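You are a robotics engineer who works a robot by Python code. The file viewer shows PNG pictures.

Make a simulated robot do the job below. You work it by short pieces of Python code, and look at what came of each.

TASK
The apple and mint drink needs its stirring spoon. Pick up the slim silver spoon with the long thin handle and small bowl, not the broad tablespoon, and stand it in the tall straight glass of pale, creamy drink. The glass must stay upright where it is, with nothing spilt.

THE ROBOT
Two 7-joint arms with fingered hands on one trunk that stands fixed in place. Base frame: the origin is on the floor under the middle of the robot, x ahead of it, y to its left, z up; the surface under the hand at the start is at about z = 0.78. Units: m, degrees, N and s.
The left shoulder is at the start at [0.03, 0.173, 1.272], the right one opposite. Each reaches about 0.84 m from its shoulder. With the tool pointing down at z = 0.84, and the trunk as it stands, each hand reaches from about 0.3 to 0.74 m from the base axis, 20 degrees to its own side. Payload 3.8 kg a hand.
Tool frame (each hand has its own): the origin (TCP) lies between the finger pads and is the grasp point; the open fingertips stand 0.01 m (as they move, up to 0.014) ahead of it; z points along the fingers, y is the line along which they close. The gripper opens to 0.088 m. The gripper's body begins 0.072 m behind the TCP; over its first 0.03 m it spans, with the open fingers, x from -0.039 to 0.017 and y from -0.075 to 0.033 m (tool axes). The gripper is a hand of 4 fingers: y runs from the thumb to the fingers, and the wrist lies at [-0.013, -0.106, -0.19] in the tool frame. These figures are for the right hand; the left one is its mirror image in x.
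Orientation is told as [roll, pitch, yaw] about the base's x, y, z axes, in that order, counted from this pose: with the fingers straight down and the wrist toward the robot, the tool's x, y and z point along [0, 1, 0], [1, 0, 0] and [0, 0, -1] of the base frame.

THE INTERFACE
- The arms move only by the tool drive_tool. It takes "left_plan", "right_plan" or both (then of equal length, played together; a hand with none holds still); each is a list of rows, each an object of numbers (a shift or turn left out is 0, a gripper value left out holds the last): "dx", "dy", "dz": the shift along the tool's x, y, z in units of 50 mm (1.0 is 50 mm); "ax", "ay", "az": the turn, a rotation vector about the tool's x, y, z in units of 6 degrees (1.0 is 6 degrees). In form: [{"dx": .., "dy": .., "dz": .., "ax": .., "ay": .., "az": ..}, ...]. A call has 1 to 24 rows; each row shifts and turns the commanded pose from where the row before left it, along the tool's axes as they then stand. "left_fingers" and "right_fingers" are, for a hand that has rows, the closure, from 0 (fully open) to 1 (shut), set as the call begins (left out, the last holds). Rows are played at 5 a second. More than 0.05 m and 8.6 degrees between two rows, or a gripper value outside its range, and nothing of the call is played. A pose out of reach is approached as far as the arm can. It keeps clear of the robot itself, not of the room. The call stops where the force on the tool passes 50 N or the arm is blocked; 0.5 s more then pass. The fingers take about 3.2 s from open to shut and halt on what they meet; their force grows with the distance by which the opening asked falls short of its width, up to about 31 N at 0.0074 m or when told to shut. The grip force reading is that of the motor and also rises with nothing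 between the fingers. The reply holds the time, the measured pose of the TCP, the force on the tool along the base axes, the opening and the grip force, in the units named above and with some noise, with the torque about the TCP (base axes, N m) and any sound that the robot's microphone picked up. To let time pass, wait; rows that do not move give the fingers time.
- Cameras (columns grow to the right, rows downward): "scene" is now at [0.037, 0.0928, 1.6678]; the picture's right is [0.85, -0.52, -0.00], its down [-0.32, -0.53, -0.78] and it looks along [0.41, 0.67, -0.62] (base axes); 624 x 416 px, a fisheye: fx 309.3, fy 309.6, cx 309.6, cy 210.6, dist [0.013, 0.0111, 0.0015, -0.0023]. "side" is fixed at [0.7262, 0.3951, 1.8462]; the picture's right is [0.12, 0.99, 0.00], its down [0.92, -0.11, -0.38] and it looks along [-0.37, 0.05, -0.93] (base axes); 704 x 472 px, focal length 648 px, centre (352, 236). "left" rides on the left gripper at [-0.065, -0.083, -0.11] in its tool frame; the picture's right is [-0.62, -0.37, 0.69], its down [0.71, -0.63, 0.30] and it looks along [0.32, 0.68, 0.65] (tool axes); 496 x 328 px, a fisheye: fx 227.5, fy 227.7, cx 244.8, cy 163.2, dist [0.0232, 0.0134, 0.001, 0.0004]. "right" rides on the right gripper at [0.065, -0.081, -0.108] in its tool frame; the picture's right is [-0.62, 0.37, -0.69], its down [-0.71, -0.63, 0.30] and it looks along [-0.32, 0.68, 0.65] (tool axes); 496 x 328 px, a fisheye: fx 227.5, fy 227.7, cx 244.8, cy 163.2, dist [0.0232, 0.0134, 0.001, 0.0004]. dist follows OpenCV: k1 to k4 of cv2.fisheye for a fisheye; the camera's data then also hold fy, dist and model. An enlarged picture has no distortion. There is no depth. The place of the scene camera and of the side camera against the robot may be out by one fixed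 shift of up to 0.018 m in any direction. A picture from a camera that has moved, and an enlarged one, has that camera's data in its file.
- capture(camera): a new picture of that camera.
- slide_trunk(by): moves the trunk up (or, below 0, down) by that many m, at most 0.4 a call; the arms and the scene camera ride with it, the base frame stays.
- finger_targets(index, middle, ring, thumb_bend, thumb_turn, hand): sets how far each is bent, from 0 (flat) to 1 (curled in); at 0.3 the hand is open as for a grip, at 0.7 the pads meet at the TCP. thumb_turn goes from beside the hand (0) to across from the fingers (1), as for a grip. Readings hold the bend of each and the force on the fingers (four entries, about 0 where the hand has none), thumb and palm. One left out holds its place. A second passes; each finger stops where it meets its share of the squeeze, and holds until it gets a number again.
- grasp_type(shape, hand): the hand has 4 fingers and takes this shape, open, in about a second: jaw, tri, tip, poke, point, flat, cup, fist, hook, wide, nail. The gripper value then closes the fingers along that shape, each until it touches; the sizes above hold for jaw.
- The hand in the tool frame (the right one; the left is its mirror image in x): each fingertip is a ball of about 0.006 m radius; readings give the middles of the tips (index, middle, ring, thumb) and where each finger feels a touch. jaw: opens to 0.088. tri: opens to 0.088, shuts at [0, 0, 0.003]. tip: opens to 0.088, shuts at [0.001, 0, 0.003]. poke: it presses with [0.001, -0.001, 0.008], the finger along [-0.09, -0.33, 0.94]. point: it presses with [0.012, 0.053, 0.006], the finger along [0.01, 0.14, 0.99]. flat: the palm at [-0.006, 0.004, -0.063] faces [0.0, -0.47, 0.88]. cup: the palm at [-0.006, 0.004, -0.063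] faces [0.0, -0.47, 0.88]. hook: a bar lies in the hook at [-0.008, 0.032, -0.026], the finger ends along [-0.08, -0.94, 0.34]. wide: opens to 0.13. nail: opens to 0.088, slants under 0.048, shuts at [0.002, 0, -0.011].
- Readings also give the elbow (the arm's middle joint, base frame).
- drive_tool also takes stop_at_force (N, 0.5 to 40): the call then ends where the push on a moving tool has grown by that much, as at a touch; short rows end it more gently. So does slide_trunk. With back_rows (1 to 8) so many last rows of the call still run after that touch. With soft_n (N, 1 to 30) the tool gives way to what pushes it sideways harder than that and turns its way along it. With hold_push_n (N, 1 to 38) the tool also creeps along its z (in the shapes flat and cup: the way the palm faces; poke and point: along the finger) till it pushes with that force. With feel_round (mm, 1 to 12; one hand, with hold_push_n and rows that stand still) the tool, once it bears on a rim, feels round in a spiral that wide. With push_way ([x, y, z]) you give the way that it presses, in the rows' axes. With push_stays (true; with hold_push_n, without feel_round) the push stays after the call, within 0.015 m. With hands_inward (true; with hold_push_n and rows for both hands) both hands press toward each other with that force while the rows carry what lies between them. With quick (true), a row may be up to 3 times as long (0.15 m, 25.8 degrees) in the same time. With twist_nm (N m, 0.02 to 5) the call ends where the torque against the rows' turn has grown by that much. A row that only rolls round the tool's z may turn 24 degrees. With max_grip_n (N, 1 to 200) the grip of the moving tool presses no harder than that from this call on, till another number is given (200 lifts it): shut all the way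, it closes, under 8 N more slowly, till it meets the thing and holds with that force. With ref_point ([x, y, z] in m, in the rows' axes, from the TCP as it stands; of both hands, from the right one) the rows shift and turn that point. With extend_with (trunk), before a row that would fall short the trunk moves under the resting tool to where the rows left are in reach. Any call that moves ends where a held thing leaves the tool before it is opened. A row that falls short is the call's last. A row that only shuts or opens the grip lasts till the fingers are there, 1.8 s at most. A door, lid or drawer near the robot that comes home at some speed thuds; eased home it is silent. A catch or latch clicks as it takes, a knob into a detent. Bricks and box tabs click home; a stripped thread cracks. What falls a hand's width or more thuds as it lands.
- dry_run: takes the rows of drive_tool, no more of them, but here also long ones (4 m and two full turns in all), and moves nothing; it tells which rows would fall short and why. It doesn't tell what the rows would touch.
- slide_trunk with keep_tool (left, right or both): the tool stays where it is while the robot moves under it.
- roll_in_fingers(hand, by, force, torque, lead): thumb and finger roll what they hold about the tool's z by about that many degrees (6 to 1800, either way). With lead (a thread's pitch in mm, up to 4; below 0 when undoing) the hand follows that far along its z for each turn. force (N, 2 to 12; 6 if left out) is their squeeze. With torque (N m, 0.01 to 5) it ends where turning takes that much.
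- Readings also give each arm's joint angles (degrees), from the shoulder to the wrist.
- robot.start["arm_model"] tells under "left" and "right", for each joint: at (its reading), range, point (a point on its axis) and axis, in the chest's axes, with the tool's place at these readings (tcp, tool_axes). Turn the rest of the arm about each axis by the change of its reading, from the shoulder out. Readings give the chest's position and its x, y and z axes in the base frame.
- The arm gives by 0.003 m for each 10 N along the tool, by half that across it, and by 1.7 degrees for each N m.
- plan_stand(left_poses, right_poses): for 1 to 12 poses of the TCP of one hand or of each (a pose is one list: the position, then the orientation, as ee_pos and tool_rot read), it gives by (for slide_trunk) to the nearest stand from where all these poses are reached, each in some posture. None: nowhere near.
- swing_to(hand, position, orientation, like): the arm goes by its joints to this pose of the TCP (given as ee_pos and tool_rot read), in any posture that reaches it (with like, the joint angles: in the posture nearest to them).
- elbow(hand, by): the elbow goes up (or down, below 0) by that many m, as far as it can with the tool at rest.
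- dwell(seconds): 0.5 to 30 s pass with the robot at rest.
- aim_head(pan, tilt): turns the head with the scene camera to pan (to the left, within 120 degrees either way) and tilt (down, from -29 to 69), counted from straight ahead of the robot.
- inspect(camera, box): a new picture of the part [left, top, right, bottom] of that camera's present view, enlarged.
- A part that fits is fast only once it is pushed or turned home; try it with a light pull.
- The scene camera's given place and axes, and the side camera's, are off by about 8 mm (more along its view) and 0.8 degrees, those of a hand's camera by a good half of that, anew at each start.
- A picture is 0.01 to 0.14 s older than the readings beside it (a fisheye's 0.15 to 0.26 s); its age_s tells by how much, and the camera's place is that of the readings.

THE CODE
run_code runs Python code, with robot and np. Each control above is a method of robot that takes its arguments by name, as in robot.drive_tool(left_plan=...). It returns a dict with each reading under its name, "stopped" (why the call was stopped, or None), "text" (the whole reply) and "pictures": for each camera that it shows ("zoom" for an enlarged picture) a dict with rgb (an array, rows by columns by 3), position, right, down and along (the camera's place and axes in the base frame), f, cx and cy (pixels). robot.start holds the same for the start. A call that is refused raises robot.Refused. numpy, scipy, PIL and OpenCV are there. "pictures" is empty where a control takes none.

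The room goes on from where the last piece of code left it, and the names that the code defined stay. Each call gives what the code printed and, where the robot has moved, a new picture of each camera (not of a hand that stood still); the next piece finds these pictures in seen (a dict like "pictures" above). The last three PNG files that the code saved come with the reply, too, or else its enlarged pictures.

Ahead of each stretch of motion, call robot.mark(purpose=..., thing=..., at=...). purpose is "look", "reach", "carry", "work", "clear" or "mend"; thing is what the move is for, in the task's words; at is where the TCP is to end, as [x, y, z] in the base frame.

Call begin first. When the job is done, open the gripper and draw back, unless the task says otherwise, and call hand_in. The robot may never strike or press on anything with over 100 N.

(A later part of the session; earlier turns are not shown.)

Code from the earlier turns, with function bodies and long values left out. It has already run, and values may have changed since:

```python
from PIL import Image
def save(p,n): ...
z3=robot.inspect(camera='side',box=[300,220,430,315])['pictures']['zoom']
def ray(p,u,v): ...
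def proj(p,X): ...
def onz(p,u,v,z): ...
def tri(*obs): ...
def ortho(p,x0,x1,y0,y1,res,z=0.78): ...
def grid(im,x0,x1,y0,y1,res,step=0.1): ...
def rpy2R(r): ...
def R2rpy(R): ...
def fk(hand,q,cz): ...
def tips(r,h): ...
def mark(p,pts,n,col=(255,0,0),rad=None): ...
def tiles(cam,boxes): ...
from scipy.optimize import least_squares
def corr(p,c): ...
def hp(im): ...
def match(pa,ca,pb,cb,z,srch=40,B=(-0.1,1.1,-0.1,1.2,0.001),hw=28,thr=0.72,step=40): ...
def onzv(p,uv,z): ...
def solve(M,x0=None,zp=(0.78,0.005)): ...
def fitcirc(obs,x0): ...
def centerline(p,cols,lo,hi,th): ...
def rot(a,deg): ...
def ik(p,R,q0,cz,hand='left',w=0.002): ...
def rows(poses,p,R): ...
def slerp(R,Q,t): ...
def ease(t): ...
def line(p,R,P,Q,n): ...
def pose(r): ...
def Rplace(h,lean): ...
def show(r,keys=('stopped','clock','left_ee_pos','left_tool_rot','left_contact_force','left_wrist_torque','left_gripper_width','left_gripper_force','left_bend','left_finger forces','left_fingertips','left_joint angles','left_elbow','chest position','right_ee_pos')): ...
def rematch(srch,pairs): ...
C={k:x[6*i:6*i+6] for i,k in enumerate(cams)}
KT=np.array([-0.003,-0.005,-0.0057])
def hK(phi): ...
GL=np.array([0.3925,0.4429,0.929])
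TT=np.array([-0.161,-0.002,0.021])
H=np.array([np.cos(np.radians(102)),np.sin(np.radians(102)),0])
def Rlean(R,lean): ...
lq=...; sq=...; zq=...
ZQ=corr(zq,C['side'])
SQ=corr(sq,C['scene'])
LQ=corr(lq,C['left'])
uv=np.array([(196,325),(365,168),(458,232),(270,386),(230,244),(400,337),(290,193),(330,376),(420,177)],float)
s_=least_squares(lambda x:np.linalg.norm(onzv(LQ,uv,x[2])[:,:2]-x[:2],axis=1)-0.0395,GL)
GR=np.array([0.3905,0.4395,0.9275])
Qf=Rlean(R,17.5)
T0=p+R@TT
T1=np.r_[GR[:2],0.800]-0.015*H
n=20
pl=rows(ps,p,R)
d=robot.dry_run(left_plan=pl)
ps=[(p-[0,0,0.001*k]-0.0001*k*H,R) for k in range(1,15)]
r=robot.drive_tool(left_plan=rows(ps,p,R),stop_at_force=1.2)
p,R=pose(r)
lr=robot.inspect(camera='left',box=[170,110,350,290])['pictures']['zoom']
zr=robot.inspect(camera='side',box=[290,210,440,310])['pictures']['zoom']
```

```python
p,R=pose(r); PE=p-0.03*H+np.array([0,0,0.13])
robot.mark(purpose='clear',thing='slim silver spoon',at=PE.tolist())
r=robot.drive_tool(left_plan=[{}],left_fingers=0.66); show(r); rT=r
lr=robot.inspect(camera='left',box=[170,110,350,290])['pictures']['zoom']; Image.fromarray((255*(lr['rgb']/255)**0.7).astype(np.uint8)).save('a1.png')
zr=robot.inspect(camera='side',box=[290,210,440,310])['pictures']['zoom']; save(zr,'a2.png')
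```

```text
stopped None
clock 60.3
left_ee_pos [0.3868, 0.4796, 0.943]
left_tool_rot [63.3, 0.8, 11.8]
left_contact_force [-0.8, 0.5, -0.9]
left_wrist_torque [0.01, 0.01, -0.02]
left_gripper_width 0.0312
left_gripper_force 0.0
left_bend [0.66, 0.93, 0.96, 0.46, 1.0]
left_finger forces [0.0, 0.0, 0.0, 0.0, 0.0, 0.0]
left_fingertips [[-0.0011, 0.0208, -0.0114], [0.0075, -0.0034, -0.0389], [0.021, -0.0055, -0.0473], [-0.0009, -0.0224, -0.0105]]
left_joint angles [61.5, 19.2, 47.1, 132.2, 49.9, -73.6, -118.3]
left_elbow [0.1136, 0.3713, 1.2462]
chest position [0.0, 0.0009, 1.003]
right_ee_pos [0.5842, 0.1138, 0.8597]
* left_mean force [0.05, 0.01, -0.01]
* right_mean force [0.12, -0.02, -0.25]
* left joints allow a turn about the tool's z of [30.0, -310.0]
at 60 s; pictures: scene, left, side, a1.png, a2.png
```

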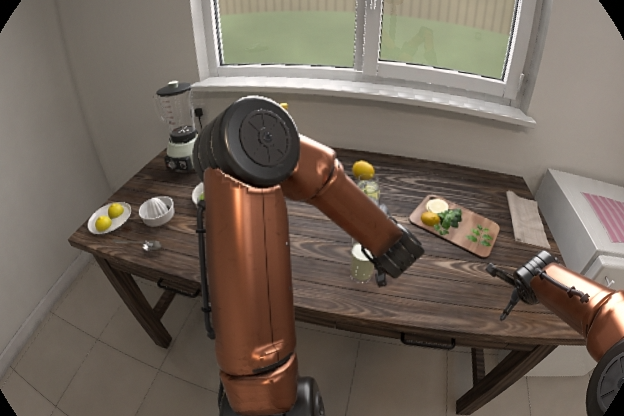

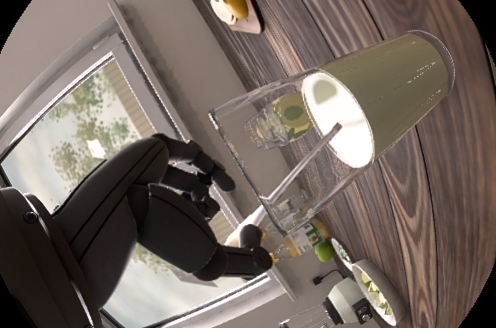

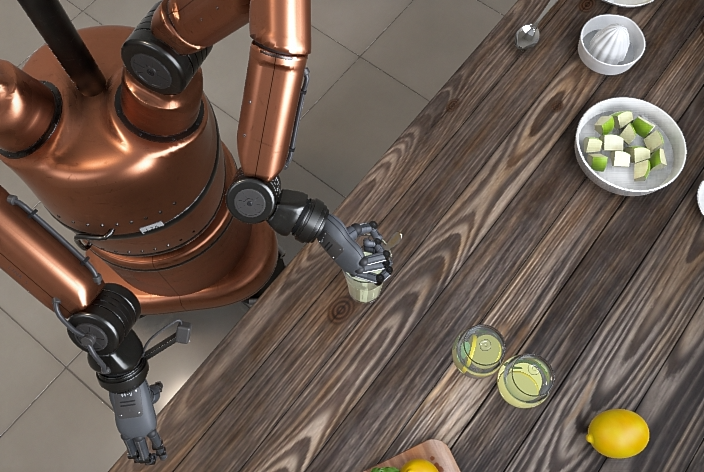

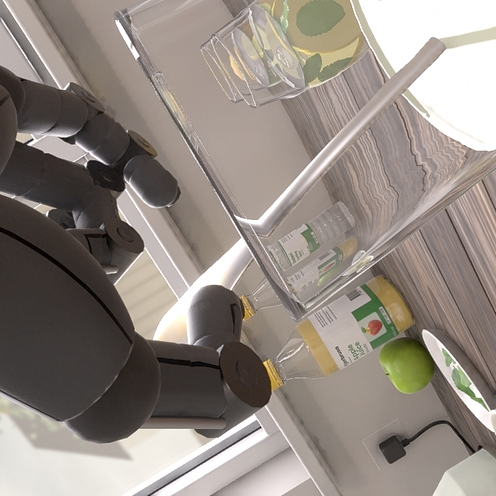

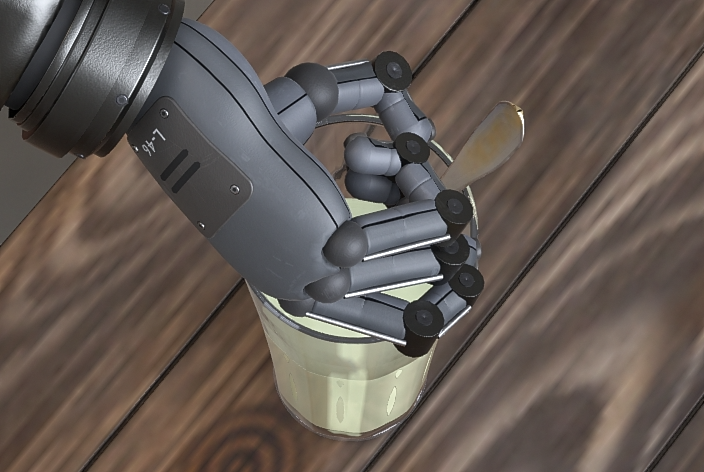

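```python
p,R=pose(r); PE=p-0.025*H+np.array([0,0,0.18])
robot.mark(purpose='clear',thing='slim silver spoon',at=PE.tolist())
hs=[0.005,0.014,0.028,0.047,0.07,0.095,0.119,0.14,0.157,0.17,0.177,0.18]
bs=[0.003,0.008,0.013,0.018,0.021,0.023,0.024,0.025,0.025,0.025,0.025,0.025]
pl=rows([(p+[0,0,h]-b*H,R) for h,b in zip(hs,bs)],p,R); d=robot.dry_run(left_plan=pl); print(d['text'])
if 'every row is in reach' in d['text']:
    r=robot.drive_tool(left_plan=pl,left_fingers=0.0); show(r)
    zu=robot.inspect(camera='side',box=[300,220,430,315])['pictures']['zoom']; Image.fromarray(np.hstack([z3['rgb'],zu['rgb']])).save('a1.png')
    su=robot.inspect(camera='scene',box=[315,190,415,290])['pictures']['zoom']; save(su,'a2.png')
```

```text
every row is in reach
left fingertips at the last pose, as now bent (base frame): [[0.415, 0.45, 1.126], [0.397, 0.424, 1.146], [0.394, 0.423, 1.162], [0.373, 0.441, 1.126]]
stopped None
clock 63.0
left_ee_pos [0.3919, 0.457, 1.1215]
left_tool_rot [62.9, 0.5, 11.7]
left_contact_force [0.2, 0.4, 0.1]
left_wrist_torque [-0.02, -0.01, -0.01]
left_gripper_width 0.0882
left_gripper_force 0.1
left_bend [0.3, 0.93, 0.95, 0.3, 0.97]
left_finger forces [0.0, 0.0, 0.0, 0.1, 0.0, 0.1]
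left_fingertips [[0.0, 0.0484, 0.0025], [0.0075, -0.0034, -0.0389], [0.021, -0.0055, -0.0473], [-0.0009, -0.0498, 0.0013]]
left_joint angles [60.8, -9.1, 51.2, 118.4, 84.5, -52.6, -147.0]
left_elbow [0.0419, 0.2483, 1.3176]
chest position [-0.0002, 0.0008, 1.0028]
right_ee_pos [0.5841, 0.1138, 0.8598]
* left joints allow a turn about the tool's z of [10.0, -70.0]
at 63 s; pictures: scene, left, side, a1.png, a2.png
```

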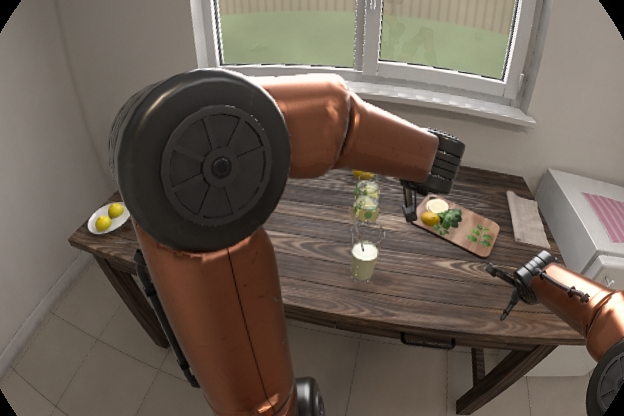

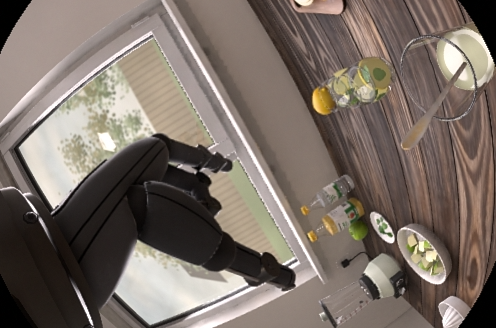

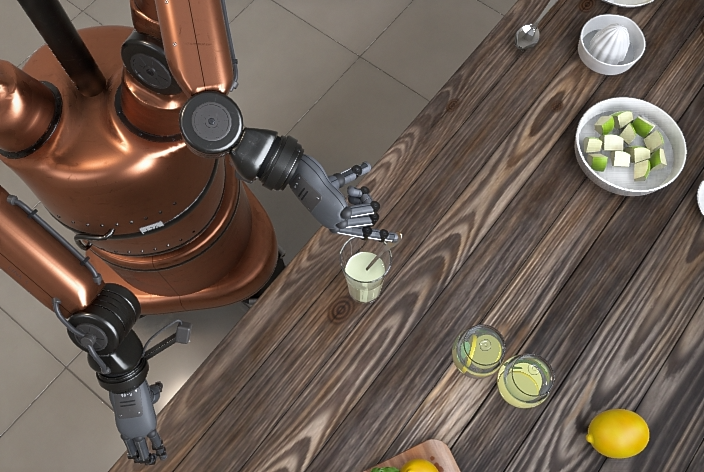

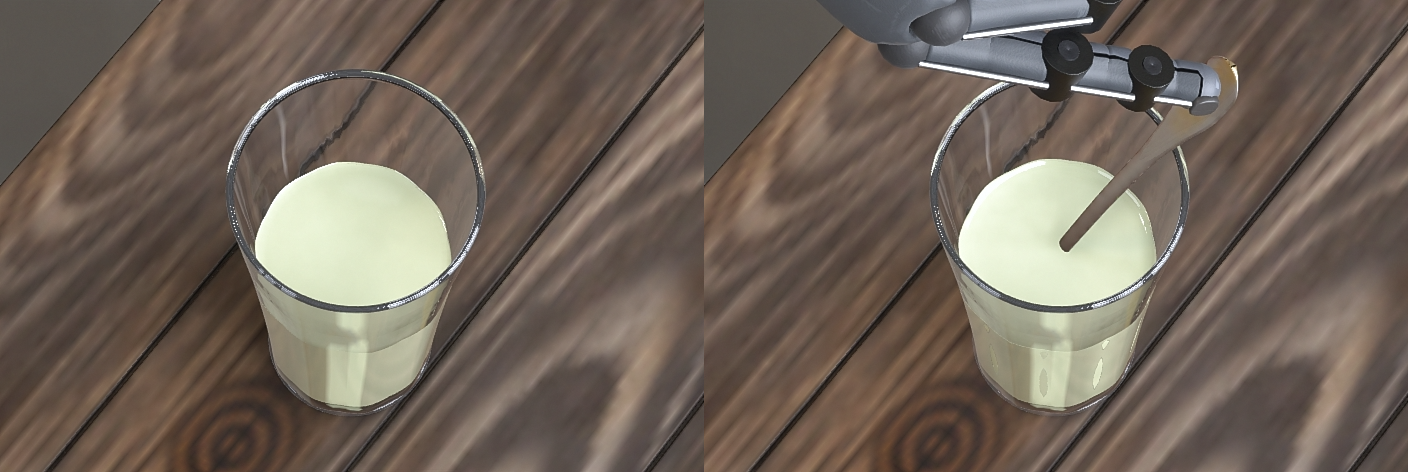

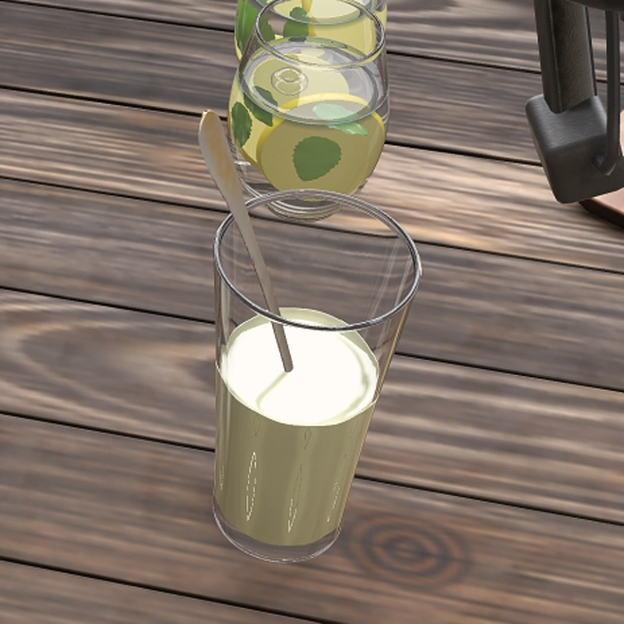

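Request:
hand_in()

```text
Handed in.
```

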